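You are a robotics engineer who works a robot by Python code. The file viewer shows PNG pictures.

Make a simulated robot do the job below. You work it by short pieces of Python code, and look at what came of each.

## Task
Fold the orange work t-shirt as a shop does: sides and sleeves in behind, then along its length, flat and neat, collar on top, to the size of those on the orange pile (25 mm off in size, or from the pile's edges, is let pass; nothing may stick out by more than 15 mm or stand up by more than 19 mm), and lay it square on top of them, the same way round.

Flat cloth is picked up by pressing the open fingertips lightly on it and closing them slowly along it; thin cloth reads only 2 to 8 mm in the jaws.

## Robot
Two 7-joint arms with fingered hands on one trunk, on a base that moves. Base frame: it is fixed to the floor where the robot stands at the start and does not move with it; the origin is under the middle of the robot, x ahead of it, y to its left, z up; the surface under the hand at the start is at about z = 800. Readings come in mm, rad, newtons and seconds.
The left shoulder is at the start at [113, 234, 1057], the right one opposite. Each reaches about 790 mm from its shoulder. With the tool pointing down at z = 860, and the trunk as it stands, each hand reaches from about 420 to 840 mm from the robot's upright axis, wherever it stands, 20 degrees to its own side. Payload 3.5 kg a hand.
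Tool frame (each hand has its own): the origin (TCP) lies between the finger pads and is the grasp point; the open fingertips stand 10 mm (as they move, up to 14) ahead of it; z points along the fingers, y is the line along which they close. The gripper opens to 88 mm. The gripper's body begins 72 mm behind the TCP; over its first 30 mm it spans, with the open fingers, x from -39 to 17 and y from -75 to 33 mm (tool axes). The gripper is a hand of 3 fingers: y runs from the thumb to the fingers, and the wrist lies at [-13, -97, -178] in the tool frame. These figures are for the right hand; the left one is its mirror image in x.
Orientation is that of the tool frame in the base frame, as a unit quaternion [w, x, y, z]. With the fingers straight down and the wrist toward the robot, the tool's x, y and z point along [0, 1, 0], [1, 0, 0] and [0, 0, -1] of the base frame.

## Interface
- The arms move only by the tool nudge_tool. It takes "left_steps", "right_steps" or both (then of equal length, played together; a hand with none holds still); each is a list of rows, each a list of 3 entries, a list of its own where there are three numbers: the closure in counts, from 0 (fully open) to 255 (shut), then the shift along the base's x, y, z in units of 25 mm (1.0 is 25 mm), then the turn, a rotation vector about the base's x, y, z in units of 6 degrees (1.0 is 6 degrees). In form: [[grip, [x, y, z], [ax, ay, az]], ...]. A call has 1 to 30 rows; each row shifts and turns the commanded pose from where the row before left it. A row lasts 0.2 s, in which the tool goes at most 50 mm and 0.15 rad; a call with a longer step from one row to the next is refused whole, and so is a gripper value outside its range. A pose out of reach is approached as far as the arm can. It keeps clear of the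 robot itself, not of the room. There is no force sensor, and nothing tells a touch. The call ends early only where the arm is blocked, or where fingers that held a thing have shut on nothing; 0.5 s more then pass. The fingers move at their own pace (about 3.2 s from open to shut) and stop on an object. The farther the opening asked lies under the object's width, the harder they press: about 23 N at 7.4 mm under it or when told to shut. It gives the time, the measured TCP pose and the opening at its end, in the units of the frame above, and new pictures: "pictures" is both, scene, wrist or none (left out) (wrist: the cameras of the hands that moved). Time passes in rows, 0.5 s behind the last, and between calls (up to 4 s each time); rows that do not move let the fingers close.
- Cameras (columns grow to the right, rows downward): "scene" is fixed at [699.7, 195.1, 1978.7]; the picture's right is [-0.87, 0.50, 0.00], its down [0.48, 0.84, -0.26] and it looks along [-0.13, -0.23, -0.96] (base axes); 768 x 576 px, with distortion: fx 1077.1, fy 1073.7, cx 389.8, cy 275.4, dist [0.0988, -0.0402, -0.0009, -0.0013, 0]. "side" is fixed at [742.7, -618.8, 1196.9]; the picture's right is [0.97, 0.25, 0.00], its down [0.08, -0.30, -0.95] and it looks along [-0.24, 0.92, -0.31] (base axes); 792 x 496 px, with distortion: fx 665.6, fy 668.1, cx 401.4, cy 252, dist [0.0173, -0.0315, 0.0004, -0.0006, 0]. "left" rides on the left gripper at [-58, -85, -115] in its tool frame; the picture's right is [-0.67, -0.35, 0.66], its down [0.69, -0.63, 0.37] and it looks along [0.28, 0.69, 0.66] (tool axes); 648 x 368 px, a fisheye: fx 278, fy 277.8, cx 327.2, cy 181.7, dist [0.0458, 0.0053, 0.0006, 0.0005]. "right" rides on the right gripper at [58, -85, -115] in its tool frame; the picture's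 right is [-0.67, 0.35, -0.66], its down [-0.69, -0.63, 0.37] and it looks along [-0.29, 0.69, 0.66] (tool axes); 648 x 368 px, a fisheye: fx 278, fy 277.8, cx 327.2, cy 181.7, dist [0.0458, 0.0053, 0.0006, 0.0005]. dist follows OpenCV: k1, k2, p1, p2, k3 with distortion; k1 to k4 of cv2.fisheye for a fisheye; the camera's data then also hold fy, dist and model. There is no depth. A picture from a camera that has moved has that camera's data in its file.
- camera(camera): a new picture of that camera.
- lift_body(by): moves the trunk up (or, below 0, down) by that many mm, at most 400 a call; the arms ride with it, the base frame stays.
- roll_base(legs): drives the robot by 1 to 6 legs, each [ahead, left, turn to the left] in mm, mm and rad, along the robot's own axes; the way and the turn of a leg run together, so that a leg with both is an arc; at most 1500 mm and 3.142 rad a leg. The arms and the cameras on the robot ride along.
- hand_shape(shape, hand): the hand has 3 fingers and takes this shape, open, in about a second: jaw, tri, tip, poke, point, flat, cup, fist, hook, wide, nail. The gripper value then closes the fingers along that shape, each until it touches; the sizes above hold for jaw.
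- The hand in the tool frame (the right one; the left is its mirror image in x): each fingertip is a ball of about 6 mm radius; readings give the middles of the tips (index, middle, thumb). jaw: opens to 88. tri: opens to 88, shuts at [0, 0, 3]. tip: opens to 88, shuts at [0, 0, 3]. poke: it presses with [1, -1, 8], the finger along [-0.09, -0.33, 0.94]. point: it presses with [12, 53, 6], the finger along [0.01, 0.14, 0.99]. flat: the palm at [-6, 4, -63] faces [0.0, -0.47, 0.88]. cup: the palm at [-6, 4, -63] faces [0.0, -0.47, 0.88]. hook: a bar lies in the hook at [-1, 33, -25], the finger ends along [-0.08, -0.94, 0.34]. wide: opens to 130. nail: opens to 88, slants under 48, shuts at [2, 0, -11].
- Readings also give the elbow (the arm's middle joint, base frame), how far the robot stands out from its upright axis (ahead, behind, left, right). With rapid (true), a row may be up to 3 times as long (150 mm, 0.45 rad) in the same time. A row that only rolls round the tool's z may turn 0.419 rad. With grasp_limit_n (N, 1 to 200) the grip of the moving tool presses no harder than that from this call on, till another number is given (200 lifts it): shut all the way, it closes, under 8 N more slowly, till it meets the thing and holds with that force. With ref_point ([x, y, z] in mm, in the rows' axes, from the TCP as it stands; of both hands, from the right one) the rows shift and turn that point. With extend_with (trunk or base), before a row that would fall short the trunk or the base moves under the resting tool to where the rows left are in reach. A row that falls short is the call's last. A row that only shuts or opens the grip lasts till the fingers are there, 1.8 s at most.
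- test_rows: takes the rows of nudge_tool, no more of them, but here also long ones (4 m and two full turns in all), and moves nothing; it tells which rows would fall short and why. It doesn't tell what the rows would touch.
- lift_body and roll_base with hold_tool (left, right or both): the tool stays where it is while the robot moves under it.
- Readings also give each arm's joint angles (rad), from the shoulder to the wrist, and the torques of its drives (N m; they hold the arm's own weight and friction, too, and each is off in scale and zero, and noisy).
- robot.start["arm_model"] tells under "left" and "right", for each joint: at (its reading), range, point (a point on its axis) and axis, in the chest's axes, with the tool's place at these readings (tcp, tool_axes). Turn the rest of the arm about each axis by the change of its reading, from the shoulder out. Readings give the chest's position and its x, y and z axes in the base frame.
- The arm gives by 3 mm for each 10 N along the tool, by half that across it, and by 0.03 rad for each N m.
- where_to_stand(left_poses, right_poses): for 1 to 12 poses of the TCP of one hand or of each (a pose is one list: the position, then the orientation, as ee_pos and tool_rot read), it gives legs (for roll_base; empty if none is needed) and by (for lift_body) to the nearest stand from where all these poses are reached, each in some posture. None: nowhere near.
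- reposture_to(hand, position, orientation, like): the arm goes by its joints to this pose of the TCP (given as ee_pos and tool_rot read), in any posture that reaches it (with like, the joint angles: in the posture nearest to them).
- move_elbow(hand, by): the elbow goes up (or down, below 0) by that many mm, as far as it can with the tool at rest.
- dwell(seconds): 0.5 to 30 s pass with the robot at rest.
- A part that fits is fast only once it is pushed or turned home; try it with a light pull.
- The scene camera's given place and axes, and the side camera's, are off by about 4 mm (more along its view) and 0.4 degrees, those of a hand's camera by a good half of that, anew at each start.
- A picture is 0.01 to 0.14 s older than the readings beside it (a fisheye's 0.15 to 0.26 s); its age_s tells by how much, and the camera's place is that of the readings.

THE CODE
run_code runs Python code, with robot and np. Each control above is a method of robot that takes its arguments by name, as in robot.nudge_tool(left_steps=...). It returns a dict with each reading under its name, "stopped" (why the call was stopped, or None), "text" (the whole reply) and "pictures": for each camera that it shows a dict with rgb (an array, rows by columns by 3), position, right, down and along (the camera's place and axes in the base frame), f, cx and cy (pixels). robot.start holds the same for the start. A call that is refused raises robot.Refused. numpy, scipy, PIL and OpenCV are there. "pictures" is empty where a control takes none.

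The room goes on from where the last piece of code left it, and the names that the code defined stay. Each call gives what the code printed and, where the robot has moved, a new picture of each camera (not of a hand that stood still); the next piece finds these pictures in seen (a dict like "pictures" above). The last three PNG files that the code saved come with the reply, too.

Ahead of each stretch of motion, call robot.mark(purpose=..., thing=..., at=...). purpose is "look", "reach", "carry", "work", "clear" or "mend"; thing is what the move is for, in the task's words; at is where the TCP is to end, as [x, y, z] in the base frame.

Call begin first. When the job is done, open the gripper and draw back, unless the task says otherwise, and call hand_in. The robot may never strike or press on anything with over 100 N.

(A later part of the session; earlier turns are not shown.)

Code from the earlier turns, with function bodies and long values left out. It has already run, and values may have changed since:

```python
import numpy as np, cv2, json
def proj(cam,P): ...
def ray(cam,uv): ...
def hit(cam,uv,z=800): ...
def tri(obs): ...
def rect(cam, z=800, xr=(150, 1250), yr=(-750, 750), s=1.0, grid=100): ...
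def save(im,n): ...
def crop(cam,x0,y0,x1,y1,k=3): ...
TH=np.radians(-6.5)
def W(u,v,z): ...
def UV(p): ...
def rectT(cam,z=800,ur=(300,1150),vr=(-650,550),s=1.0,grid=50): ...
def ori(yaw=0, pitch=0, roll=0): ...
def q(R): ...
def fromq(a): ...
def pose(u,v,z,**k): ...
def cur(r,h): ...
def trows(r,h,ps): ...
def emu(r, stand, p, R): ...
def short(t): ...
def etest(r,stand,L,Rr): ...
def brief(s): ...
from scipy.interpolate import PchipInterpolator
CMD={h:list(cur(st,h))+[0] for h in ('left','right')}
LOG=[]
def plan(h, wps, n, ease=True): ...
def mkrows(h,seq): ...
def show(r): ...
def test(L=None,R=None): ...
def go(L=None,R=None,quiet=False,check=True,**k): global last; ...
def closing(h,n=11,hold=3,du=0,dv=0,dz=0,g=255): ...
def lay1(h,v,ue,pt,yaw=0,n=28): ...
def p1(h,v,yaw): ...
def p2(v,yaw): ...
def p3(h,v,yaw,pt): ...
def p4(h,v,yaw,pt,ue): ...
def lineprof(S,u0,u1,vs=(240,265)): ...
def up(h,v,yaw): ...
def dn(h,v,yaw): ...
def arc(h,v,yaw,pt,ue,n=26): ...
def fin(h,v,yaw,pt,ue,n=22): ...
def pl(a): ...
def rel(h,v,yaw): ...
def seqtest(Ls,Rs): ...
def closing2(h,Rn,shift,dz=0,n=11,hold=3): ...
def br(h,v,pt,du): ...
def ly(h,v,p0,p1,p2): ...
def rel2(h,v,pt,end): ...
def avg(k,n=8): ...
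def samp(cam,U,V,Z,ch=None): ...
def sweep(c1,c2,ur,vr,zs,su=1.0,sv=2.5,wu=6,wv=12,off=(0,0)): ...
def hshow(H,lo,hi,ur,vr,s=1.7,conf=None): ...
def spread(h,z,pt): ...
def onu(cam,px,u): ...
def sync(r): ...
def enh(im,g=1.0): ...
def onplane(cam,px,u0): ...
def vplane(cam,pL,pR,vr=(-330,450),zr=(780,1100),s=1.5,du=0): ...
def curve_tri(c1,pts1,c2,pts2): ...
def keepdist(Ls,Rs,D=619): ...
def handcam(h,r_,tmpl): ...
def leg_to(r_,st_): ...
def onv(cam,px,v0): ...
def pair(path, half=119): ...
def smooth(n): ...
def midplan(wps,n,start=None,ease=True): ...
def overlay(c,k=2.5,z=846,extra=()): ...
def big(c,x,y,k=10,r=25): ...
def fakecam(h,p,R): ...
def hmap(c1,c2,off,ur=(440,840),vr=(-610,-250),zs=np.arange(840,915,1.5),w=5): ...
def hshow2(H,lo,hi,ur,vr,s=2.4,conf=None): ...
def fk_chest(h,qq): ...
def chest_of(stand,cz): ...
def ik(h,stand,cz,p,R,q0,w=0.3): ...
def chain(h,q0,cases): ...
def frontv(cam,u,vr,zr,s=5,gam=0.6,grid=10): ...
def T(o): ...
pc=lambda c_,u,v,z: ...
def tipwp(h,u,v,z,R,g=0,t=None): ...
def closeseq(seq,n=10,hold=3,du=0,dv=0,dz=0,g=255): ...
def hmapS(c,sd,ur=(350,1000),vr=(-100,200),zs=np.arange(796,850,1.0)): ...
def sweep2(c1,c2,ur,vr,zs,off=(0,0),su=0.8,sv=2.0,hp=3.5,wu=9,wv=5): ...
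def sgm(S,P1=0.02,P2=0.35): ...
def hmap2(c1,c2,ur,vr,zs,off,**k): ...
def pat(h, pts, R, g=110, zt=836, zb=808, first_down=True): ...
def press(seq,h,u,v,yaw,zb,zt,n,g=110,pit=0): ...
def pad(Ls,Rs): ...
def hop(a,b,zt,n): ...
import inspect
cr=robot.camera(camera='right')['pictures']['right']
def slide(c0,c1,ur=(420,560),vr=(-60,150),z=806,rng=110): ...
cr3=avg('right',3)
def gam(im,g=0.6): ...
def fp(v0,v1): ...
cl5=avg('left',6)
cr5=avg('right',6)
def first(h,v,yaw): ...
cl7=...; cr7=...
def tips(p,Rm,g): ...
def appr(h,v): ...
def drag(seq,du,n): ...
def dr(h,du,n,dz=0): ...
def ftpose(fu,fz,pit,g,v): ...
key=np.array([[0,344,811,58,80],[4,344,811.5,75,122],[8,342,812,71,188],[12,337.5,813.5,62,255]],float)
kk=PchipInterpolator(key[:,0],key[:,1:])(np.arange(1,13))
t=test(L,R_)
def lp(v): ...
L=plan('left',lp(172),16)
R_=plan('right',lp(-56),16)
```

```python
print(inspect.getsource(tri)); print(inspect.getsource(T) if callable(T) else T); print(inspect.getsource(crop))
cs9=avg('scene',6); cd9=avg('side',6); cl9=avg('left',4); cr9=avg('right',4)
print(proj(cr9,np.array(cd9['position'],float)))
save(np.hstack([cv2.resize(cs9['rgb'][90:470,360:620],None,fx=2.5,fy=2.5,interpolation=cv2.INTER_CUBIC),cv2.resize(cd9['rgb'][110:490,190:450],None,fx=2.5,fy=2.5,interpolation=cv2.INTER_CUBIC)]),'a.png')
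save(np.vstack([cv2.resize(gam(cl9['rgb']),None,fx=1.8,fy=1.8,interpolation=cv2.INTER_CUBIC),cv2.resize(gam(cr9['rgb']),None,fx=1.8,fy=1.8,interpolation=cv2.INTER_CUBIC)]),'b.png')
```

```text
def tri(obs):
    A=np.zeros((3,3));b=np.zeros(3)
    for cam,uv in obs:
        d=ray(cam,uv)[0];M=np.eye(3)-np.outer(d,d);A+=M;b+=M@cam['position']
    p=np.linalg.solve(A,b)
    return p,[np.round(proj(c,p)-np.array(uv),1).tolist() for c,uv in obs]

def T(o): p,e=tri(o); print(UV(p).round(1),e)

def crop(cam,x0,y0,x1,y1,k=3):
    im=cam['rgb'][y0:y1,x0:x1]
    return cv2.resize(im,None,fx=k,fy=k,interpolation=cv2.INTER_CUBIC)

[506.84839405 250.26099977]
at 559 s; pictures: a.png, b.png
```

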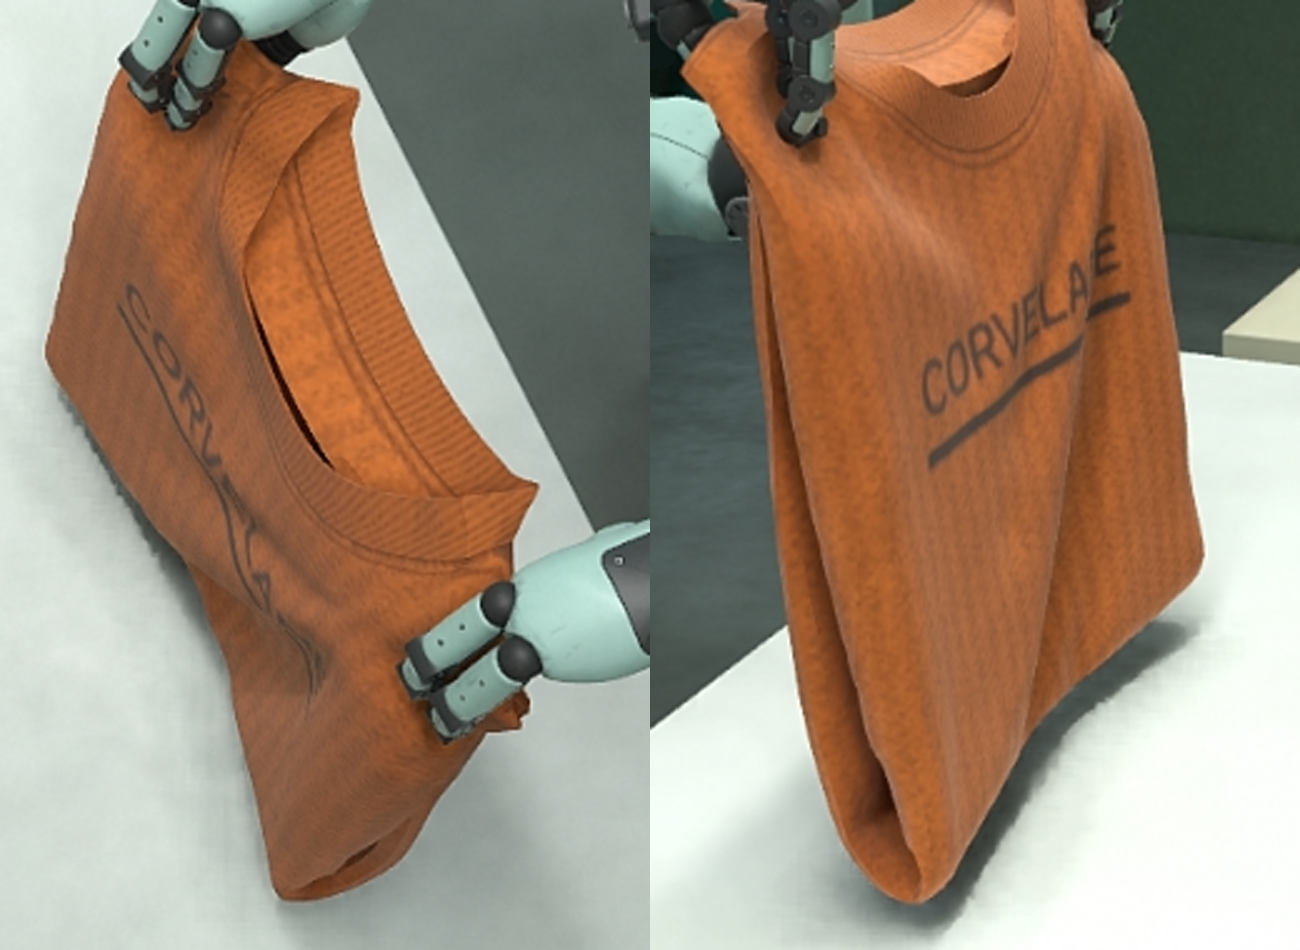

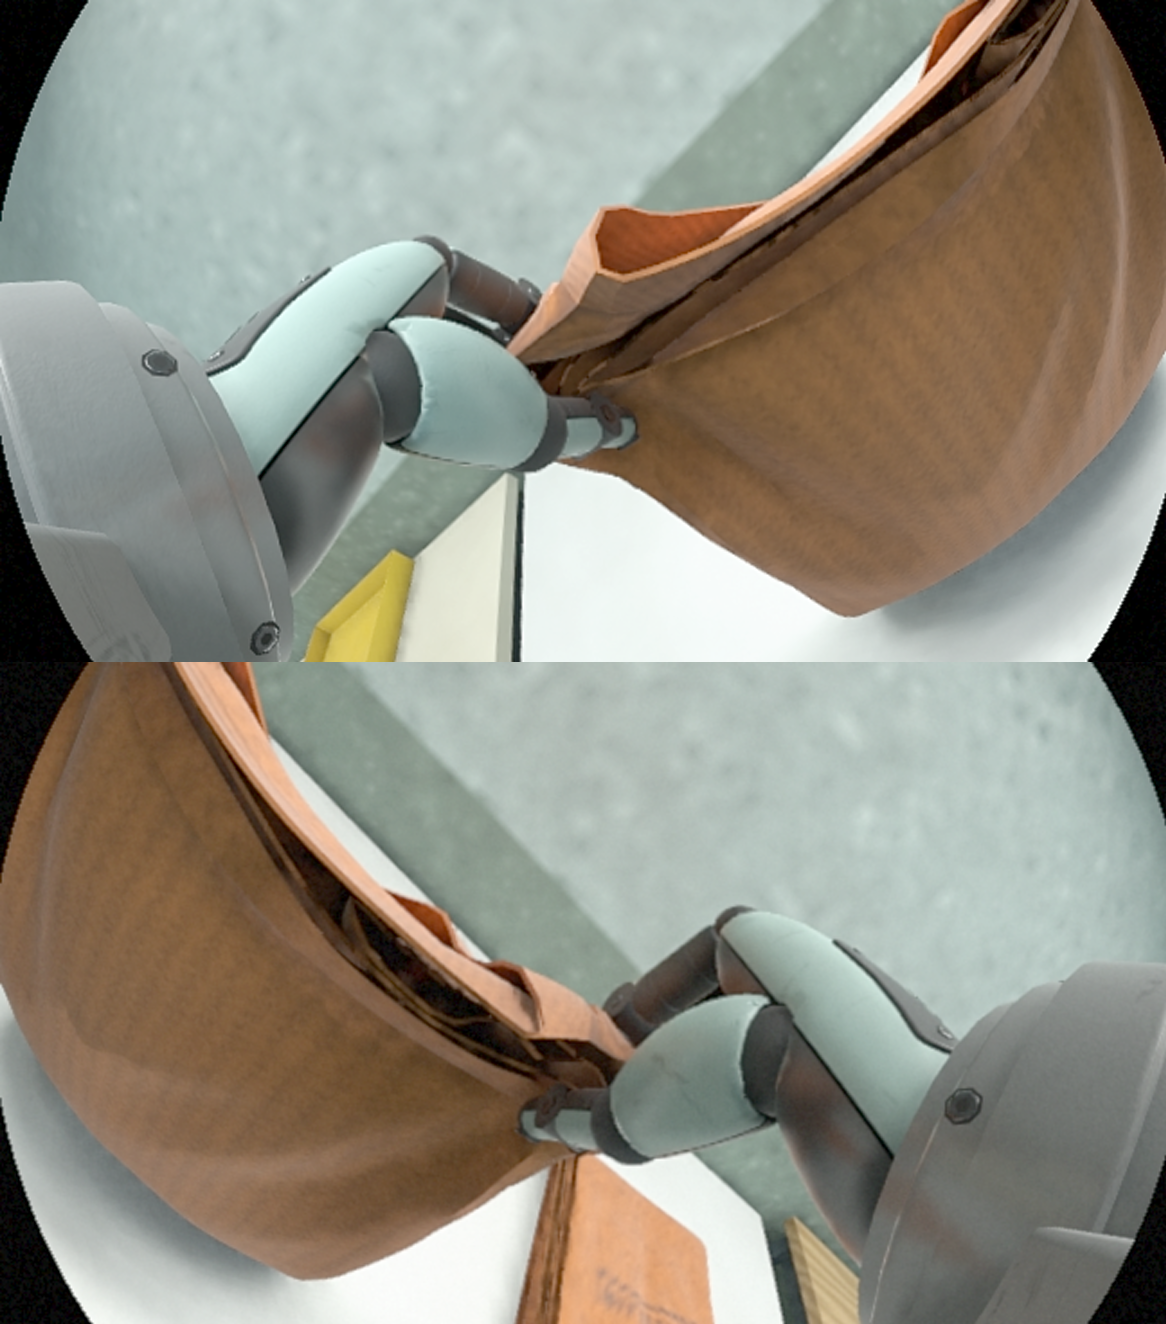

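```python
T([(cs9,(474,449)),(cd9,(410,338)),(cl9,(472,342))])
T([(cs9,(474,449)),(cd9,(410,338))])
T([(cs9,(379.5,232)),(cd9,(298,470.5)),(cr9,(169.4,342.8))])
T([(cs9,(379.5,232)),(cd9,(298,470.5))])
# collar tips
T([(cs9,(360+538/2.5,90+486/2.5)),(cl9,(592/1.8,245/1.8))])
print(UV(np.array(cd9['position'],float)))
save(enh(rectT(cs9,850,(400,900),(-620,-200),2,50)),'a.png')
```

```text
[530.9 205.5 819.5] [[13.0, 6.4], [-1.8, 2.3], [1.7, -11.5]]
[539.9 193.8 829.1] [[1.4, -1.3], [1.6, 0.3]]
[525.  -78.1 805.7] [[6.6, -6.5], [-3.7, 7.1], [-0.8, -10.6]]
[531.7 -74.1 811.6] [[2.5, -2.8], [4.5, 0.8]]
[ 450.5  130.  1150.2] [[-0.1, -0.3], [-0.3, 0.5]]
[ 807.97596589 -530.74623743 1196.9       ]
at 559 s; pictures: a.png
```

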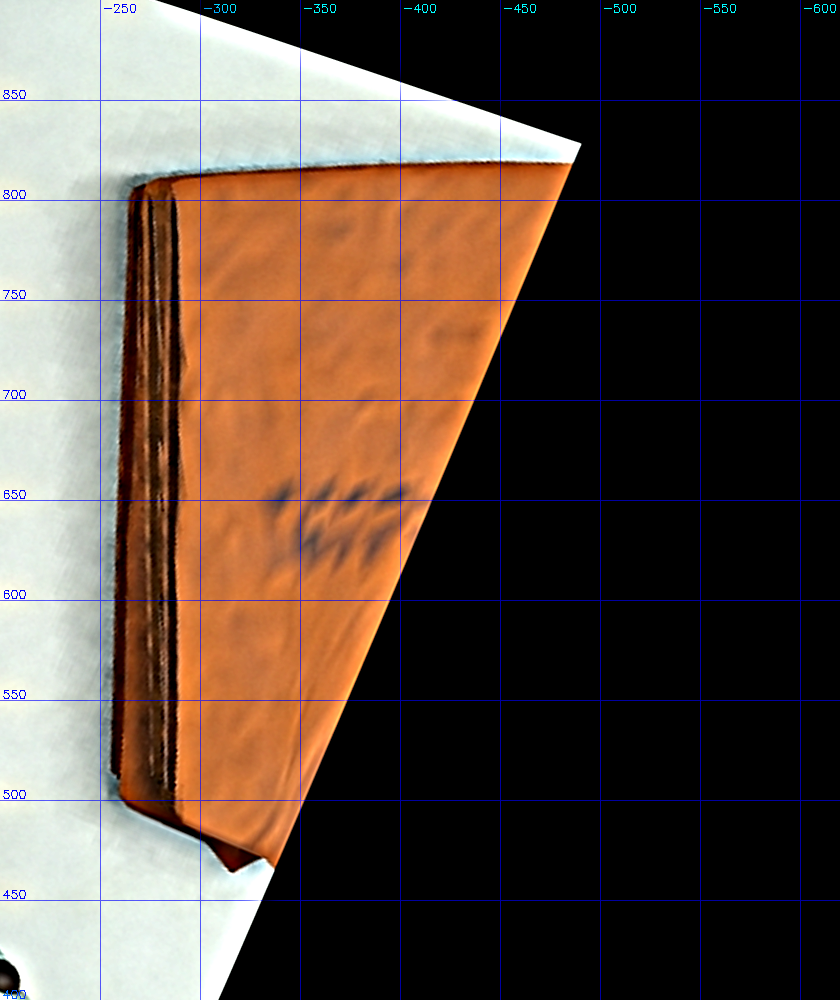

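```python
robot.mark(purpose='carry',thing='orange work t-shirt, folded',at=W(485,172,1200).tolist())
r=robot.lift_body(by=101); last=r; LOG.append(r); sync(r); show(r)
for h in ('left','right'): print(h,UV(CMD[h][0]).round(1),(ori(0,22).inv()*CMD[h][1]).as_rotvec(degrees=True).round(1))
print(r['stands out'])
```

```text
left uvz [ 485.6  173.  1198.5] err [0. 0. 0.] rot [0. 0. 0.] w 0.0 tips [[-4.0, 16.2, 2.5], [10.5, 7.8, 6.9], [-1.7, -1.6, 2.6]] 
   q [1.593, 0.283, -0.035, 1.283, 0.768, -2.018, 0.998] tq [22.45, 2.5, 0.93, 3.66, -0.2, 0.19, 0.17]
right uvz [ 487.3  -55.7 1198.5] err [0. 0. 0.] rot [0. 0. 0.] w 0.0 tips [[4.7, 4.3, 4.0], [-5.1, 5.9, 3.7], [1.2, -10.7, 4.0]] 
   q [1.6, 0.276, -0.028, 1.265, 0.756, -1.995, 0.979] tq [17.41, 4.49, 1.78, 2.83, -0.26, 0.24, 0.11]
t 560.5 stopped None chest [-174.4, 80.0, 1113.7] base [-205.8, 86.7, -0.122]
left [ 485.6  173.  1198.5] [0.  0.2 0.1]
right [ 487.3  -55.7 1198.5] [-0.   0.1 -0.2]
[730.0, 250.0, 300.0, 300.0]
at 561 s; pictures: scene, right, left, side
```

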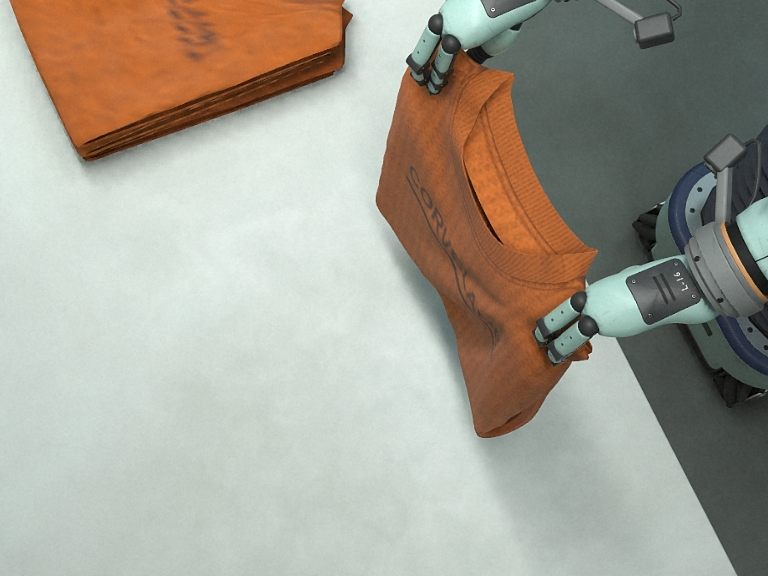

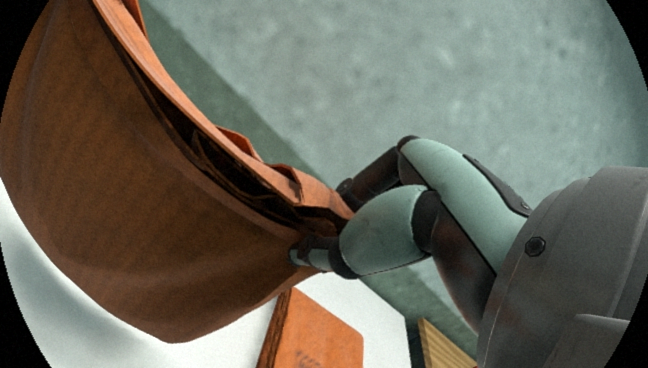

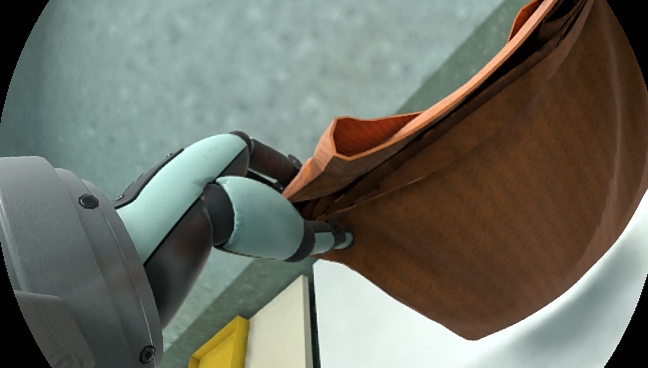

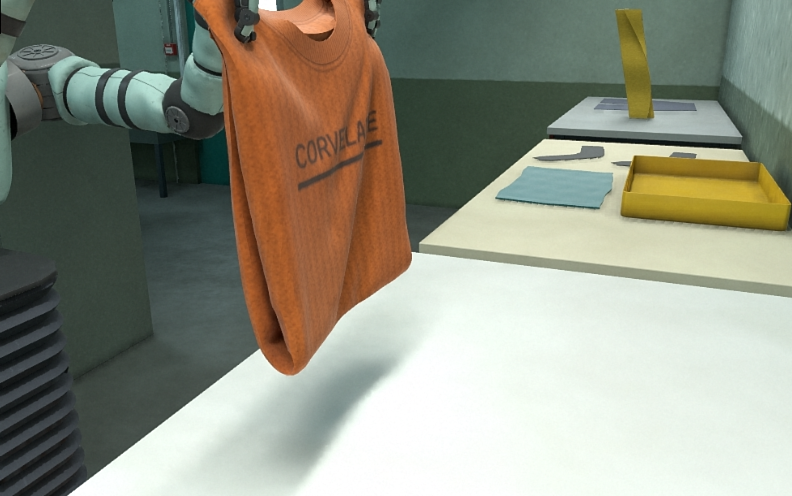

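```python
c=seen['right']; pc=np.array(cd9['position'],float); print(proj(c,pc), proj(seen['left'],pc))
for k,cc in (('cr7',cr7),('cr5',cr5),('cl5',cl5),('cl7',cl7),('cr3',cr3),('cr',cr)):
    print(k,proj(cc,pc))
im=np.vstack([cl7['rgb'],cl5['rgb'],cr5['rgb']]).copy()
for i,cc in enumerate((cl7,cl5,cr5)):
    x,y=proj(cc,pc); cv2.circle(im,(int(x),int(y)+368*i),14,(255,0,0),1)
save(im,'a.png')
for bu in (20,40,60):
    Ls=[(780,-306,1165,0,22),(740,-306,1110,0,28),(640,-306,1000,0,42),(560,-306,915,0,55),(521,-306,872,0,62),(465,-306,868,0,62),(540,-306,920,0,20),(765,-306,865,0,0)]
    Rs=[(a[0],a[1]-228,*a[2:]) for a in Ls]
    print(bu,brief(etest(last,(bu,-420,0),Ls,Rs)))
```

```text
[472.00934995 273.49841161] [ 557.95598325 -124.19756016]
cr7 [493.24284153 186.51929638]
cr5 [451.95402366 192.48628008]
cl5 [470.87023787 -96.90012134]
cl7 [ 454.03585704 -139.70788473]
cr3 [546.57720075 250.25951297]
cr [-1000. -1000.]
20 every row is in reach | 
40 every row is in reach | 
60 every row is in reach |
at 562 s; pictures: scene, side, a.png
```

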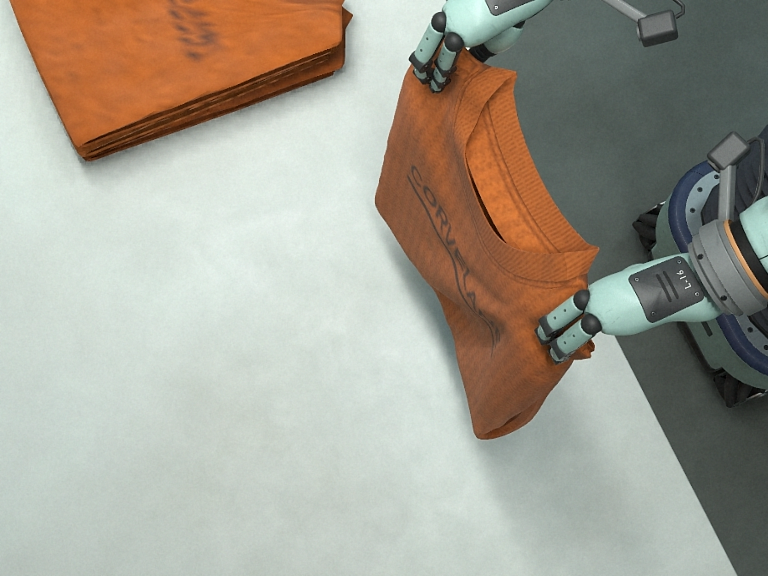

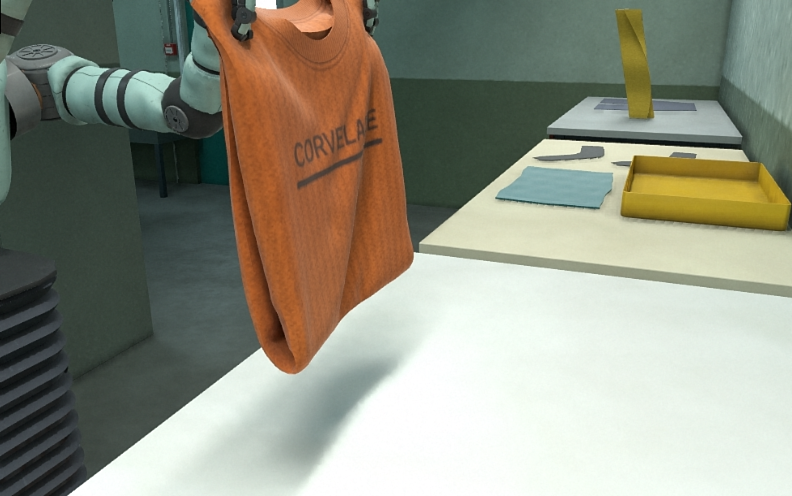

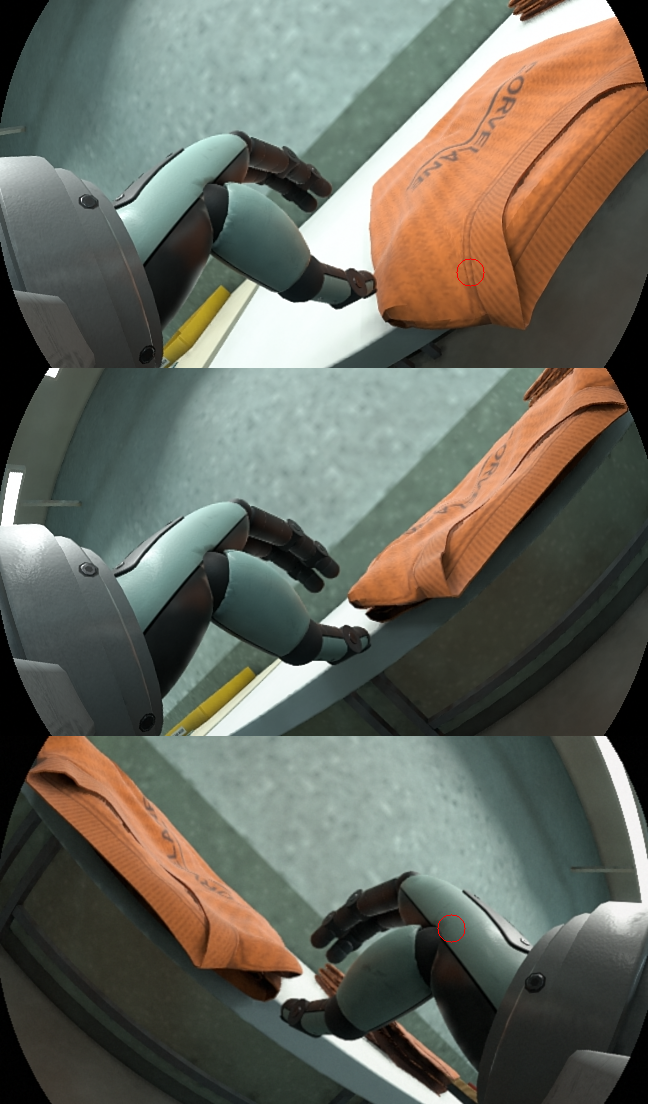

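```python
ds=[(np.linalg.norm(np.array(e['right_ee_pos'])-pc),i,UV(np.array(e['right_ee_pos'])).round(0)) for i,e in enumerate(LOG)]
print(sorted(ds,key=lambda x:x[0])[:4])
tiles=[]
for k,v_ in list(globals().items()):
    if isinstance(v_,dict) and 'rgb' in v_ and v_['rgb'].shape[:2]==(368,648):
        x,y=proj(v_,pc)
        if 20<x<630 and 15<y<355:
            patch=v_['rgb'][max(0,int(y)-60):int(y)+60,max(0,int(x)-60):int(x)+60]
            t_=np.zeros((120,120,3),np.uint8); t_[:patch.shape[0],:patch.shape[1]]=patch
            cv2.circle(t_,(min(60,int(x)),min(60,int(y))),10,(255,0,0),1); cv2.putText(t_,k,(2,12),0,0.4,(255,255,0),1); tiles.append(t_)
print(len(tiles))
tiles=tiles[:60]; tiles+= [np.zeros((120,120,3),np.uint8)]*(-len(tiles)%10)
save(np.vstack([np.hstack(tiles[i:i+10]) for i in range(0,len(tiles),10)]),'a.png')
```

```text
[(np.float64(188.30387675244506), 91, array([ 631., -582., 1158.])), (np.float64(274.3702061084622), 86, array([ 540., -583., 1227.])), (np.float64(275.8780527696976), 83, array([ 682., -550.,  952.])), (np.float64(276.971731409543), 82, array([ 683., -550.,  951.]))]
9
at 562 s; pictures: a.png
```

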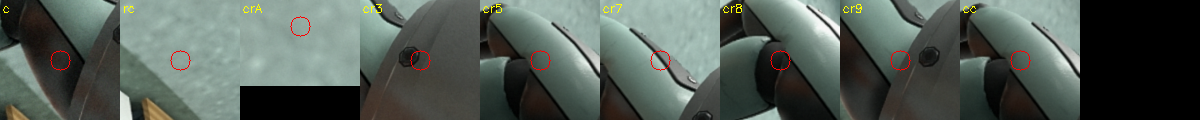

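```python
leg=leg_to(last,(48,-417,-0.5)); print(leg)
robot.mark(purpose='carry',thing='orange work t-shirt, folded, to the orange pile',at=W(748,-307,1198).tolist())
r=robot.roll_base(legs=[leg]); last=r; LOG.append(r); sync(r); show(r)
print(UV(np.array([*r['robot x, y, heading'][:2],0])),np.degrees(r['robot x, y, heading'][2]-TH))
for h in ('left','right'): print(h,UV(CMD[h][0]).round(1),(ori(0,22).inv()*CMD[h][1]).as_rotvec(degrees=True).round(1))
```

```text
[266.4278885891112, -477.56134343039326, -0.00017304763960307445]
left uvz [ 751.  -301.2 1200.5] err [0. 0. 0.] rot [0. 0. 0.] w 0.0 tips [[-4.0, 16.2, 2.5], [10.5, 7.8, 6.9], [-1.7, -1.6, 2.6]] 
   q [1.595, 0.283, -0.033, 1.29, 0.771, -2.023, 1.002] tq [22.92, 2.65, 1.38, 3.42, -0.13, 0.1, 0.15]
right uvz [ 752.8 -530.2 1200.1] err [0. 0. 0.] rot [0. 0. 0.] w 0.0 tips [[4.7, 4.3, 4.0], [-5.1, 5.9, 3.7], [1.2, -10.7, 4.0]] 
   q [1.6, 0.276, -0.026, 1.274, 0.757, -2.004, 0.983] tq [17.26, 4.26, 1.78, 2.53, -0.23, 0.21, 0.04]
t 565.3 stopped None chest [36.9, -422.3, 1113.7] base [5.4, -416.8, -0.124]
[  52.54838752 -413.50945209    0.        ] -0.6046766596222076
left [ 751.  -301.2 1200.5] [-0.1  0.  -0. ]
right [ 752.8 -530.2 1200.1] [-0.1  0.2 -0.2]
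at 566 s; pictures: scene, right, left, side
```

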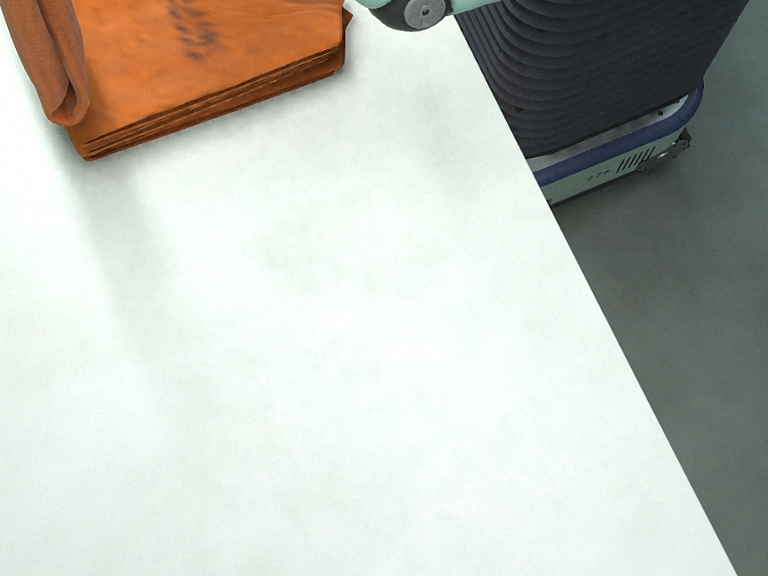

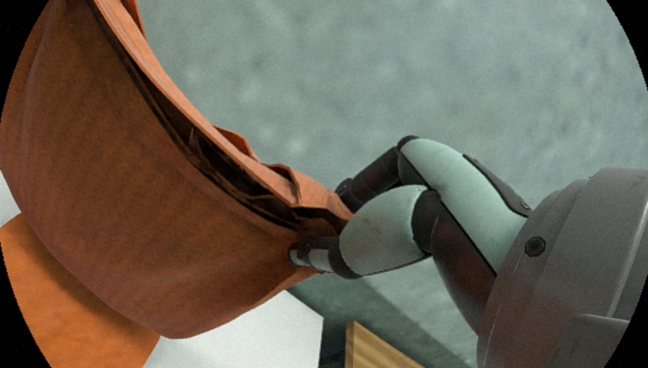

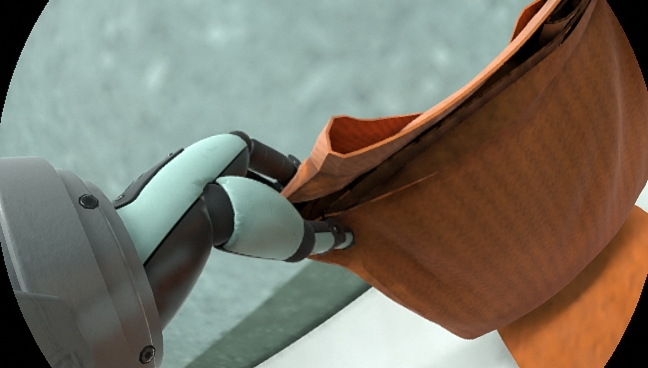

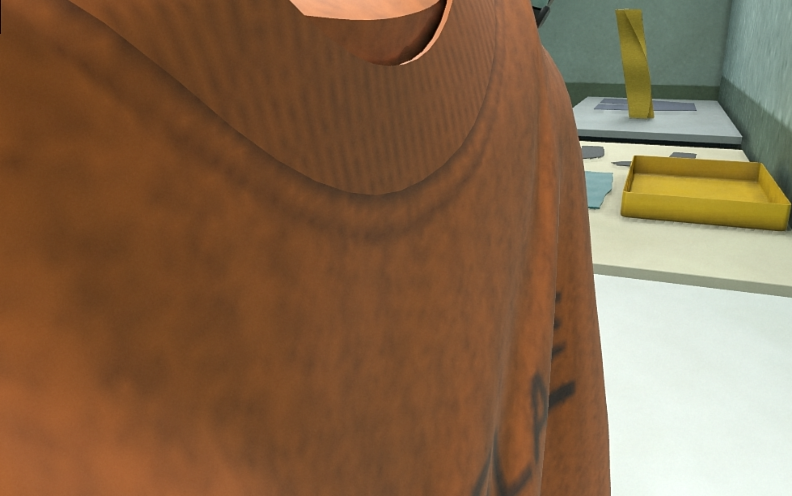

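```python
csA=avg('scene',4); clA=avg('left',4); crA_=avg('right',4)
save(crop(csA,0,0,200,180,5),'a.png')
save(np.hstack([rectT(clA,852,(560,880),(-620,-220),1.8,50),rectT(crA_,852,(560,880),(-620,-220),1.8,50)]),'b.png')
for uv in [(62,125),(70,124),(52,120)]:
    print(uv,[UV(hit(csA,np.array([uv],float),z)[0]).round(0) for z in (905,915,925)])
print([UV(hit(clA,np.array([[470,338.]]),z)[0]).round(0) for z in (905,915,925)])
print([UV(hit(crA_,np.array([[172,337.]]),z)[0]).round(0) for z in (905,915,925)])
```

```text
(62, 125) [array([ 809., -288.,  905.]), array([ 807., -283.,  915.]), array([ 806., -278.,  925.])]
(70, 124) [array([ 801., -286.,  905.]), array([ 799., -281.,  915.]), array([ 798., -276.,  925.])]
(52, 120) [array([ 816., -298.,  905.]), array([ 815., -292.,  915.]), array([ 814., -287.,  925.])]
[array([ 797., -254.,  905.]), array([ 792., -257.,  915.]), array([ 788., -260.,  925.])]
[array([ 789., -558.,  905.]), array([ 785., -556.,  915.]), array([ 780., -554.,  925.])]
at 566 s; pictures: a.png, b.png
```

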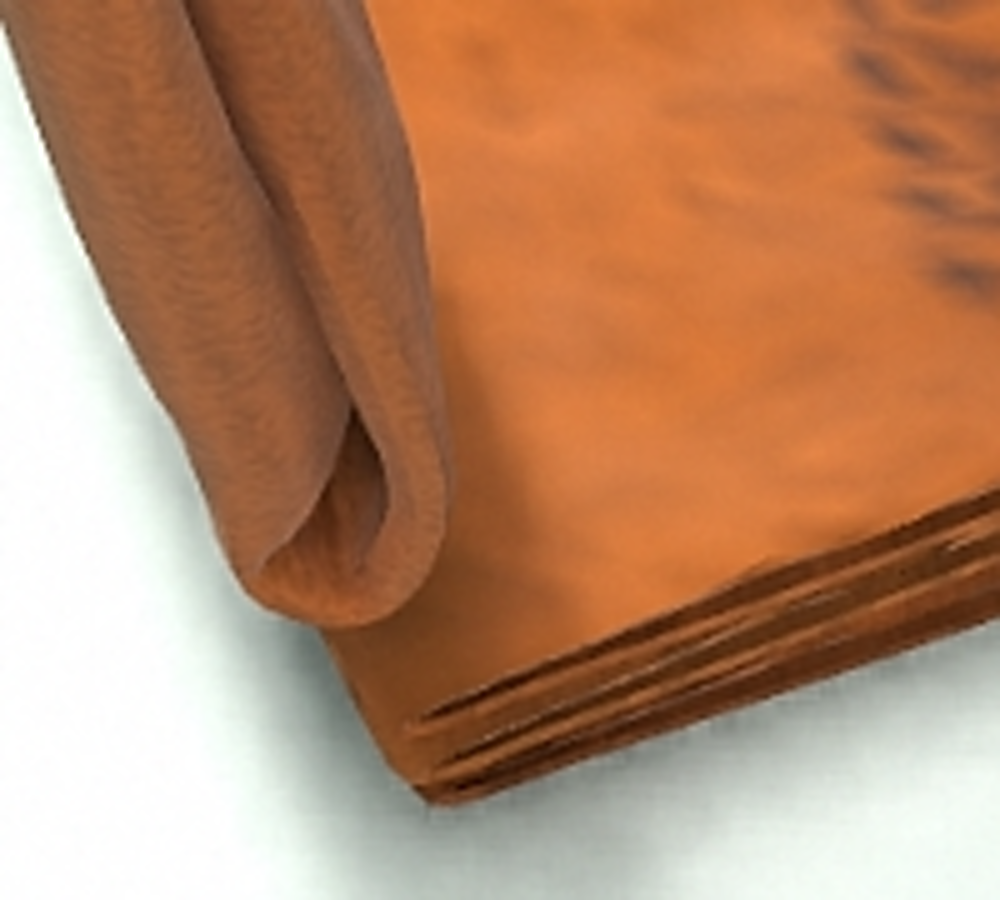

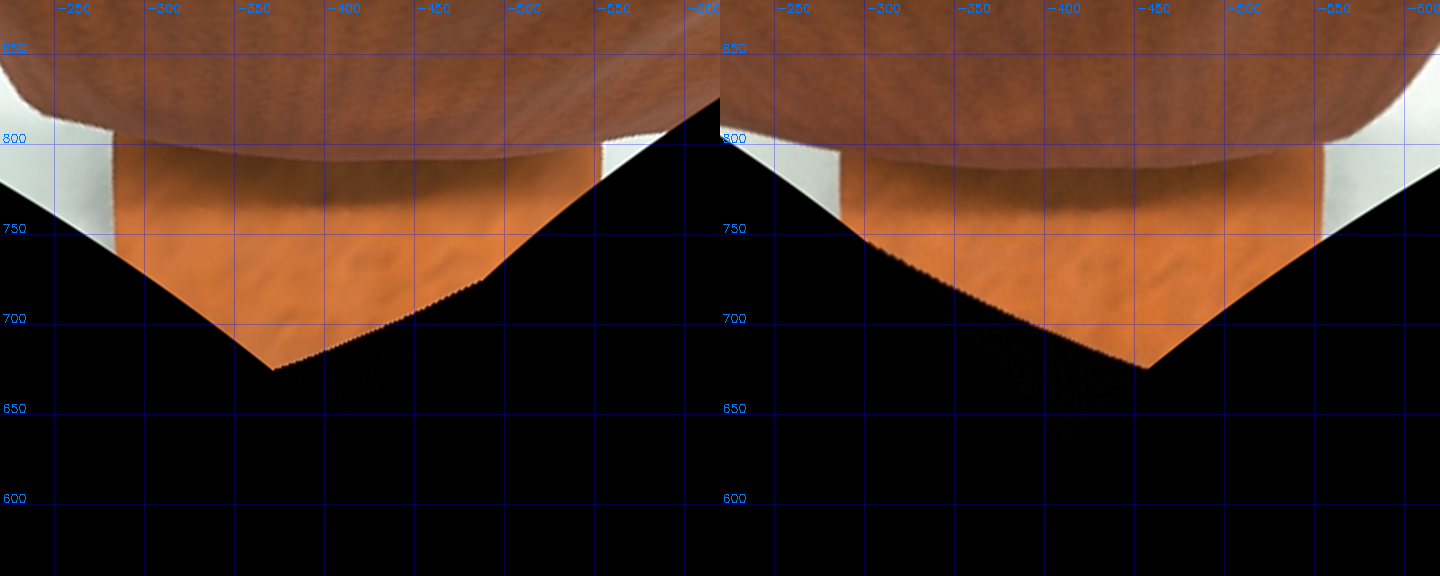

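```python
robot.mark(purpose='carry',thing='orange work t-shirt, folded, onto the orange pile',at=W(712,-306,1102).tolist())
def lp(v,o): return [(762+o,v,1178,ori(0,22),255,0.25),(764+o,v,1152,ori(0,22),255,0.5),(748+o,v,1129,ori(0,24),255,0.72),(712+o,v,1102,ori(0,27),255,1)]
L=plan('left',lp(-306.5,1),15); R_=plan('right',lp(-535,0),15)
r=go(L,R_)
csA=avg('scene',4); clA=avg('left',4); crA_=avg('right',4)
save(crop(csA,0,0,200,180,5),'a.png')
save(np.hstack([rectT(clA,852,(560,880),(-620,-220),1.8,50),rectT(crA_,852,(560,880),(-620,-220),1.8,50)]),'b.png')
```

```text
left uvz [ 712.3 -305.5 1101.7] err [-0.7  1.  -0.3] rot [ 0.1 -0.2 -0.2] w 0.0 tips [[-4.4, 16.7, 2.5], [10.5, 7.8, 6.9], [-1.7, -1.6, 2.6]] 
   q [1.225, 0.23, -0.117, 1.712, 0.649, -1.981, 1.049] tq [21.05, 1.2, 1.17, 2.55, -0.3, 0.14, 0.13]
right uvz [ 710.6 -534.3 1102.2] err [-1.4  0.7  0.2] rot [-0.2 -0.  -0.1] w 0.0 tips [[4.7, 4.3, 4.0], [-5.1, 5.9, 3.7], [1.2, -10.7, 4.0]] 
   q [1.218, 0.227, -0.094, 1.723, 0.653, -1.991, 1.03] tq [14.91, 3.41, 1.62, 2.53, -0.39, 0.29, 0.0]
t 570.2 stopped None chest [36.0, -421.4, 1113.8] base [5.3, -416.7, -0.124]
at 571 s; pictures: scene, right, left, side, a.png, b.png
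```

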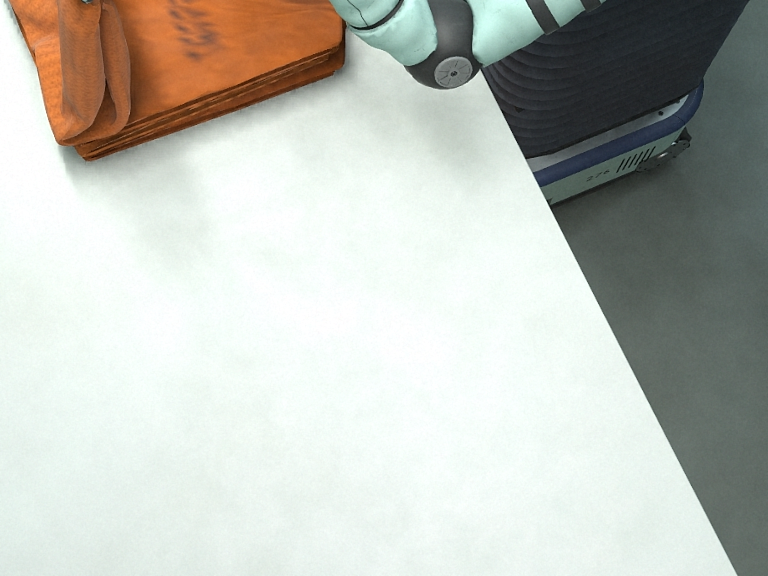

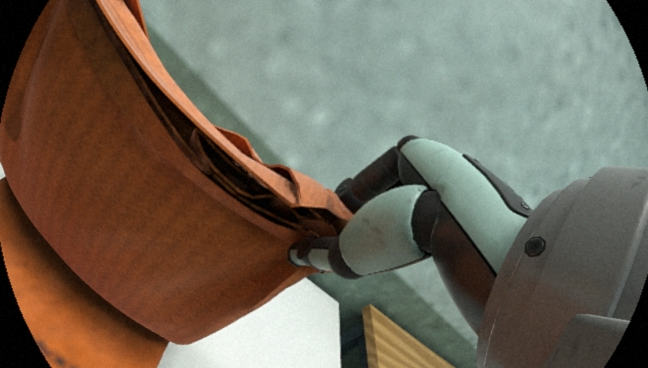

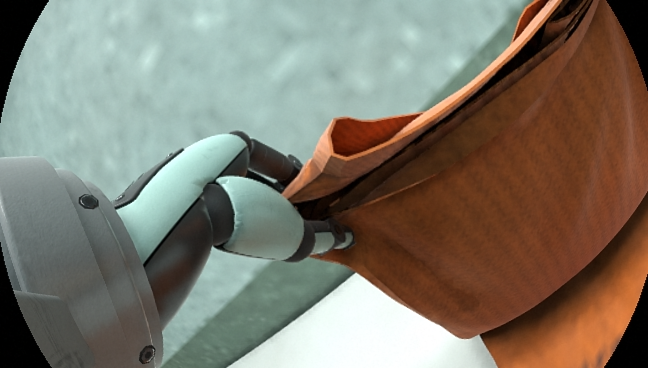

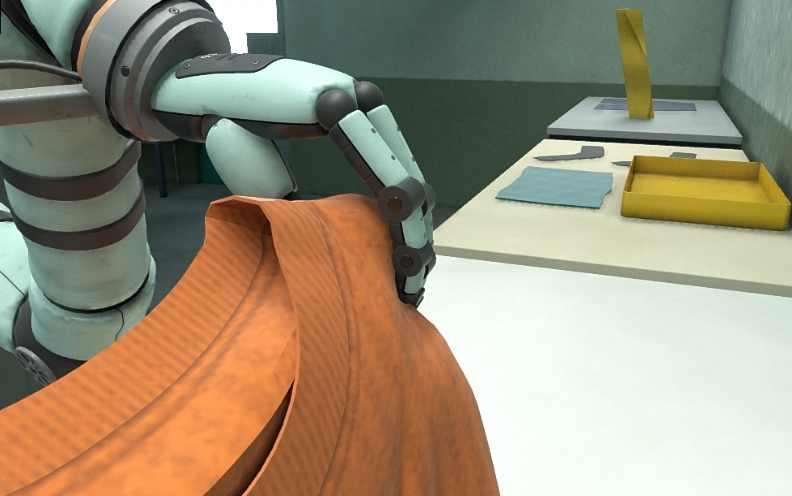

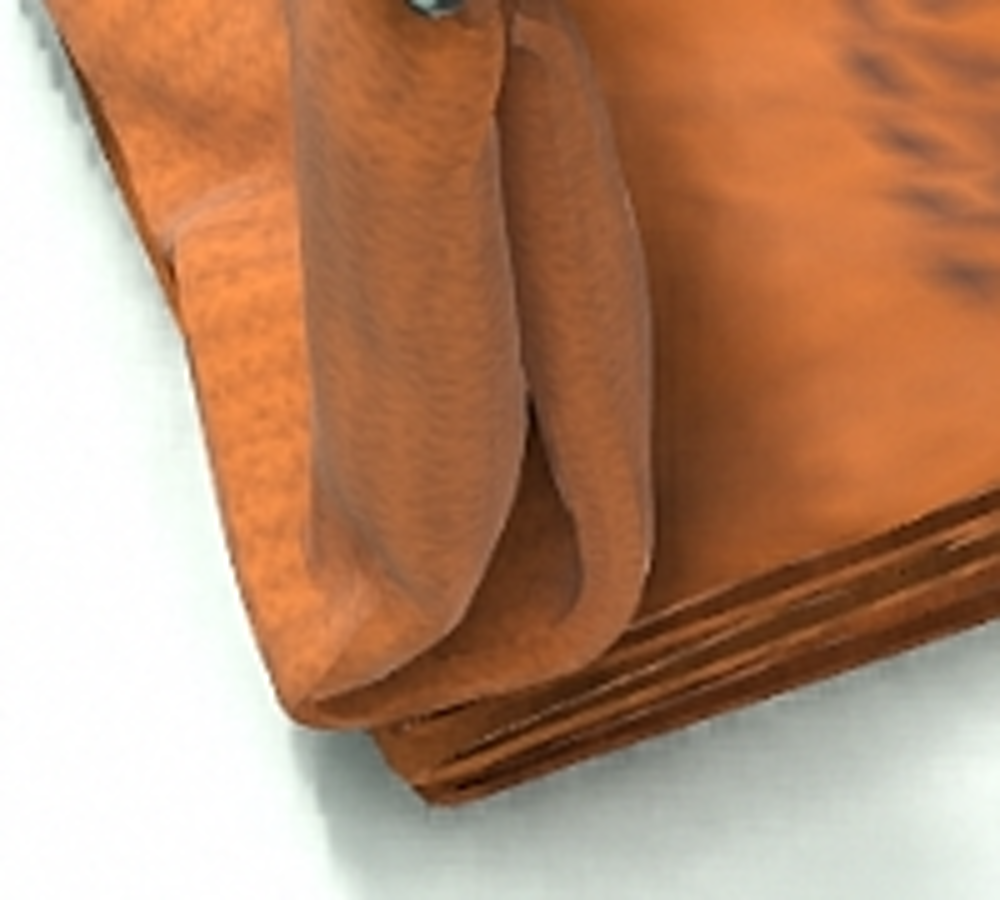

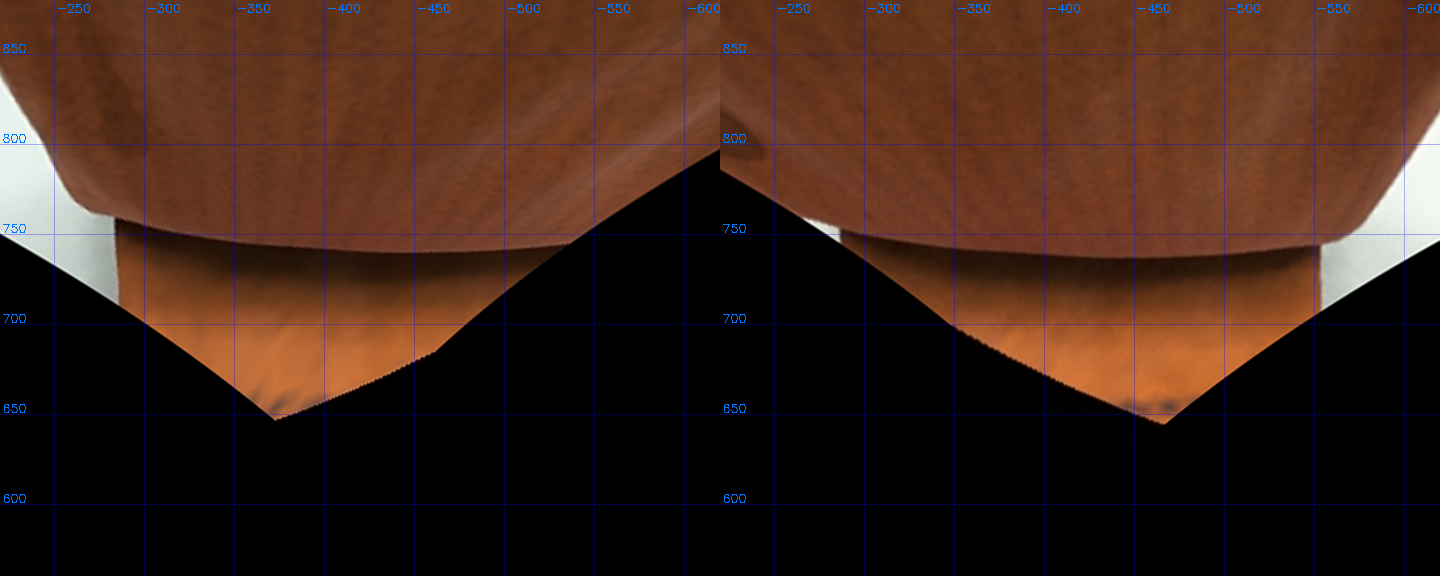

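```python
robot.mark(purpose='carry',thing='orange work t-shirt, folded, onto the orange pile',at=W(538,-306,905).tolist())
def lp(v,o): return [(645+o,v,1052,ori(0,35),255),(588+o,v,987,ori(0,44),255),(556+o,v,938,ori(0,51),255),(538+o,v,905,ori(0,56),255)]
L=plan('left',lp(-307,1),18); R_=plan('right',lp(-535.5,0),18)
r=go(L,R_)
csA=avg('scene',4); clA=avg('left',4); crA_=avg('right',4)
save(enh(rectT(csA,866,(420,880),(-560,-220),2,50)),'a.png')
```

```text
left uvz [ 538.7 -306.2  905.4] err [-0.3  0.8  0.4] rot [ 0.1  0.1 -0.2] w 0.0 tips [[-4.1, 18.2, 2.6], [10.4, 8.3, 7.8], [-2.0, -0.6, 3.6]] 
   q [0.361, 0.52, -0.785, 2.267, -0.548, -1.339, 1.548] tq [8.98, 0.09, 2.01, 4.24, -0.47, -0.06, 0.07]
right uvz [ 537.6 -534.7  905.7] err [-0.4  0.8  0.7] rot [-0.2  0.   0.1] w 0.0 tips [[5.5, 4.2, 4.3], [-5.2, 7.1, 4.8], [0.4, -9.8, 3.7]] 
   q [0.318, 0.517, -0.738, 2.279, -0.564, -1.276, 1.508] tq [5.84, 1.17, 2.05, 3.75, -0.59, -0.06, 0.04]
t 575.3 stopped None chest [33.4, -421.1, 1114.2] base [5.3, -416.7, -0.124]
at 575 s; pictures: scene, right, left, side, a.png
```

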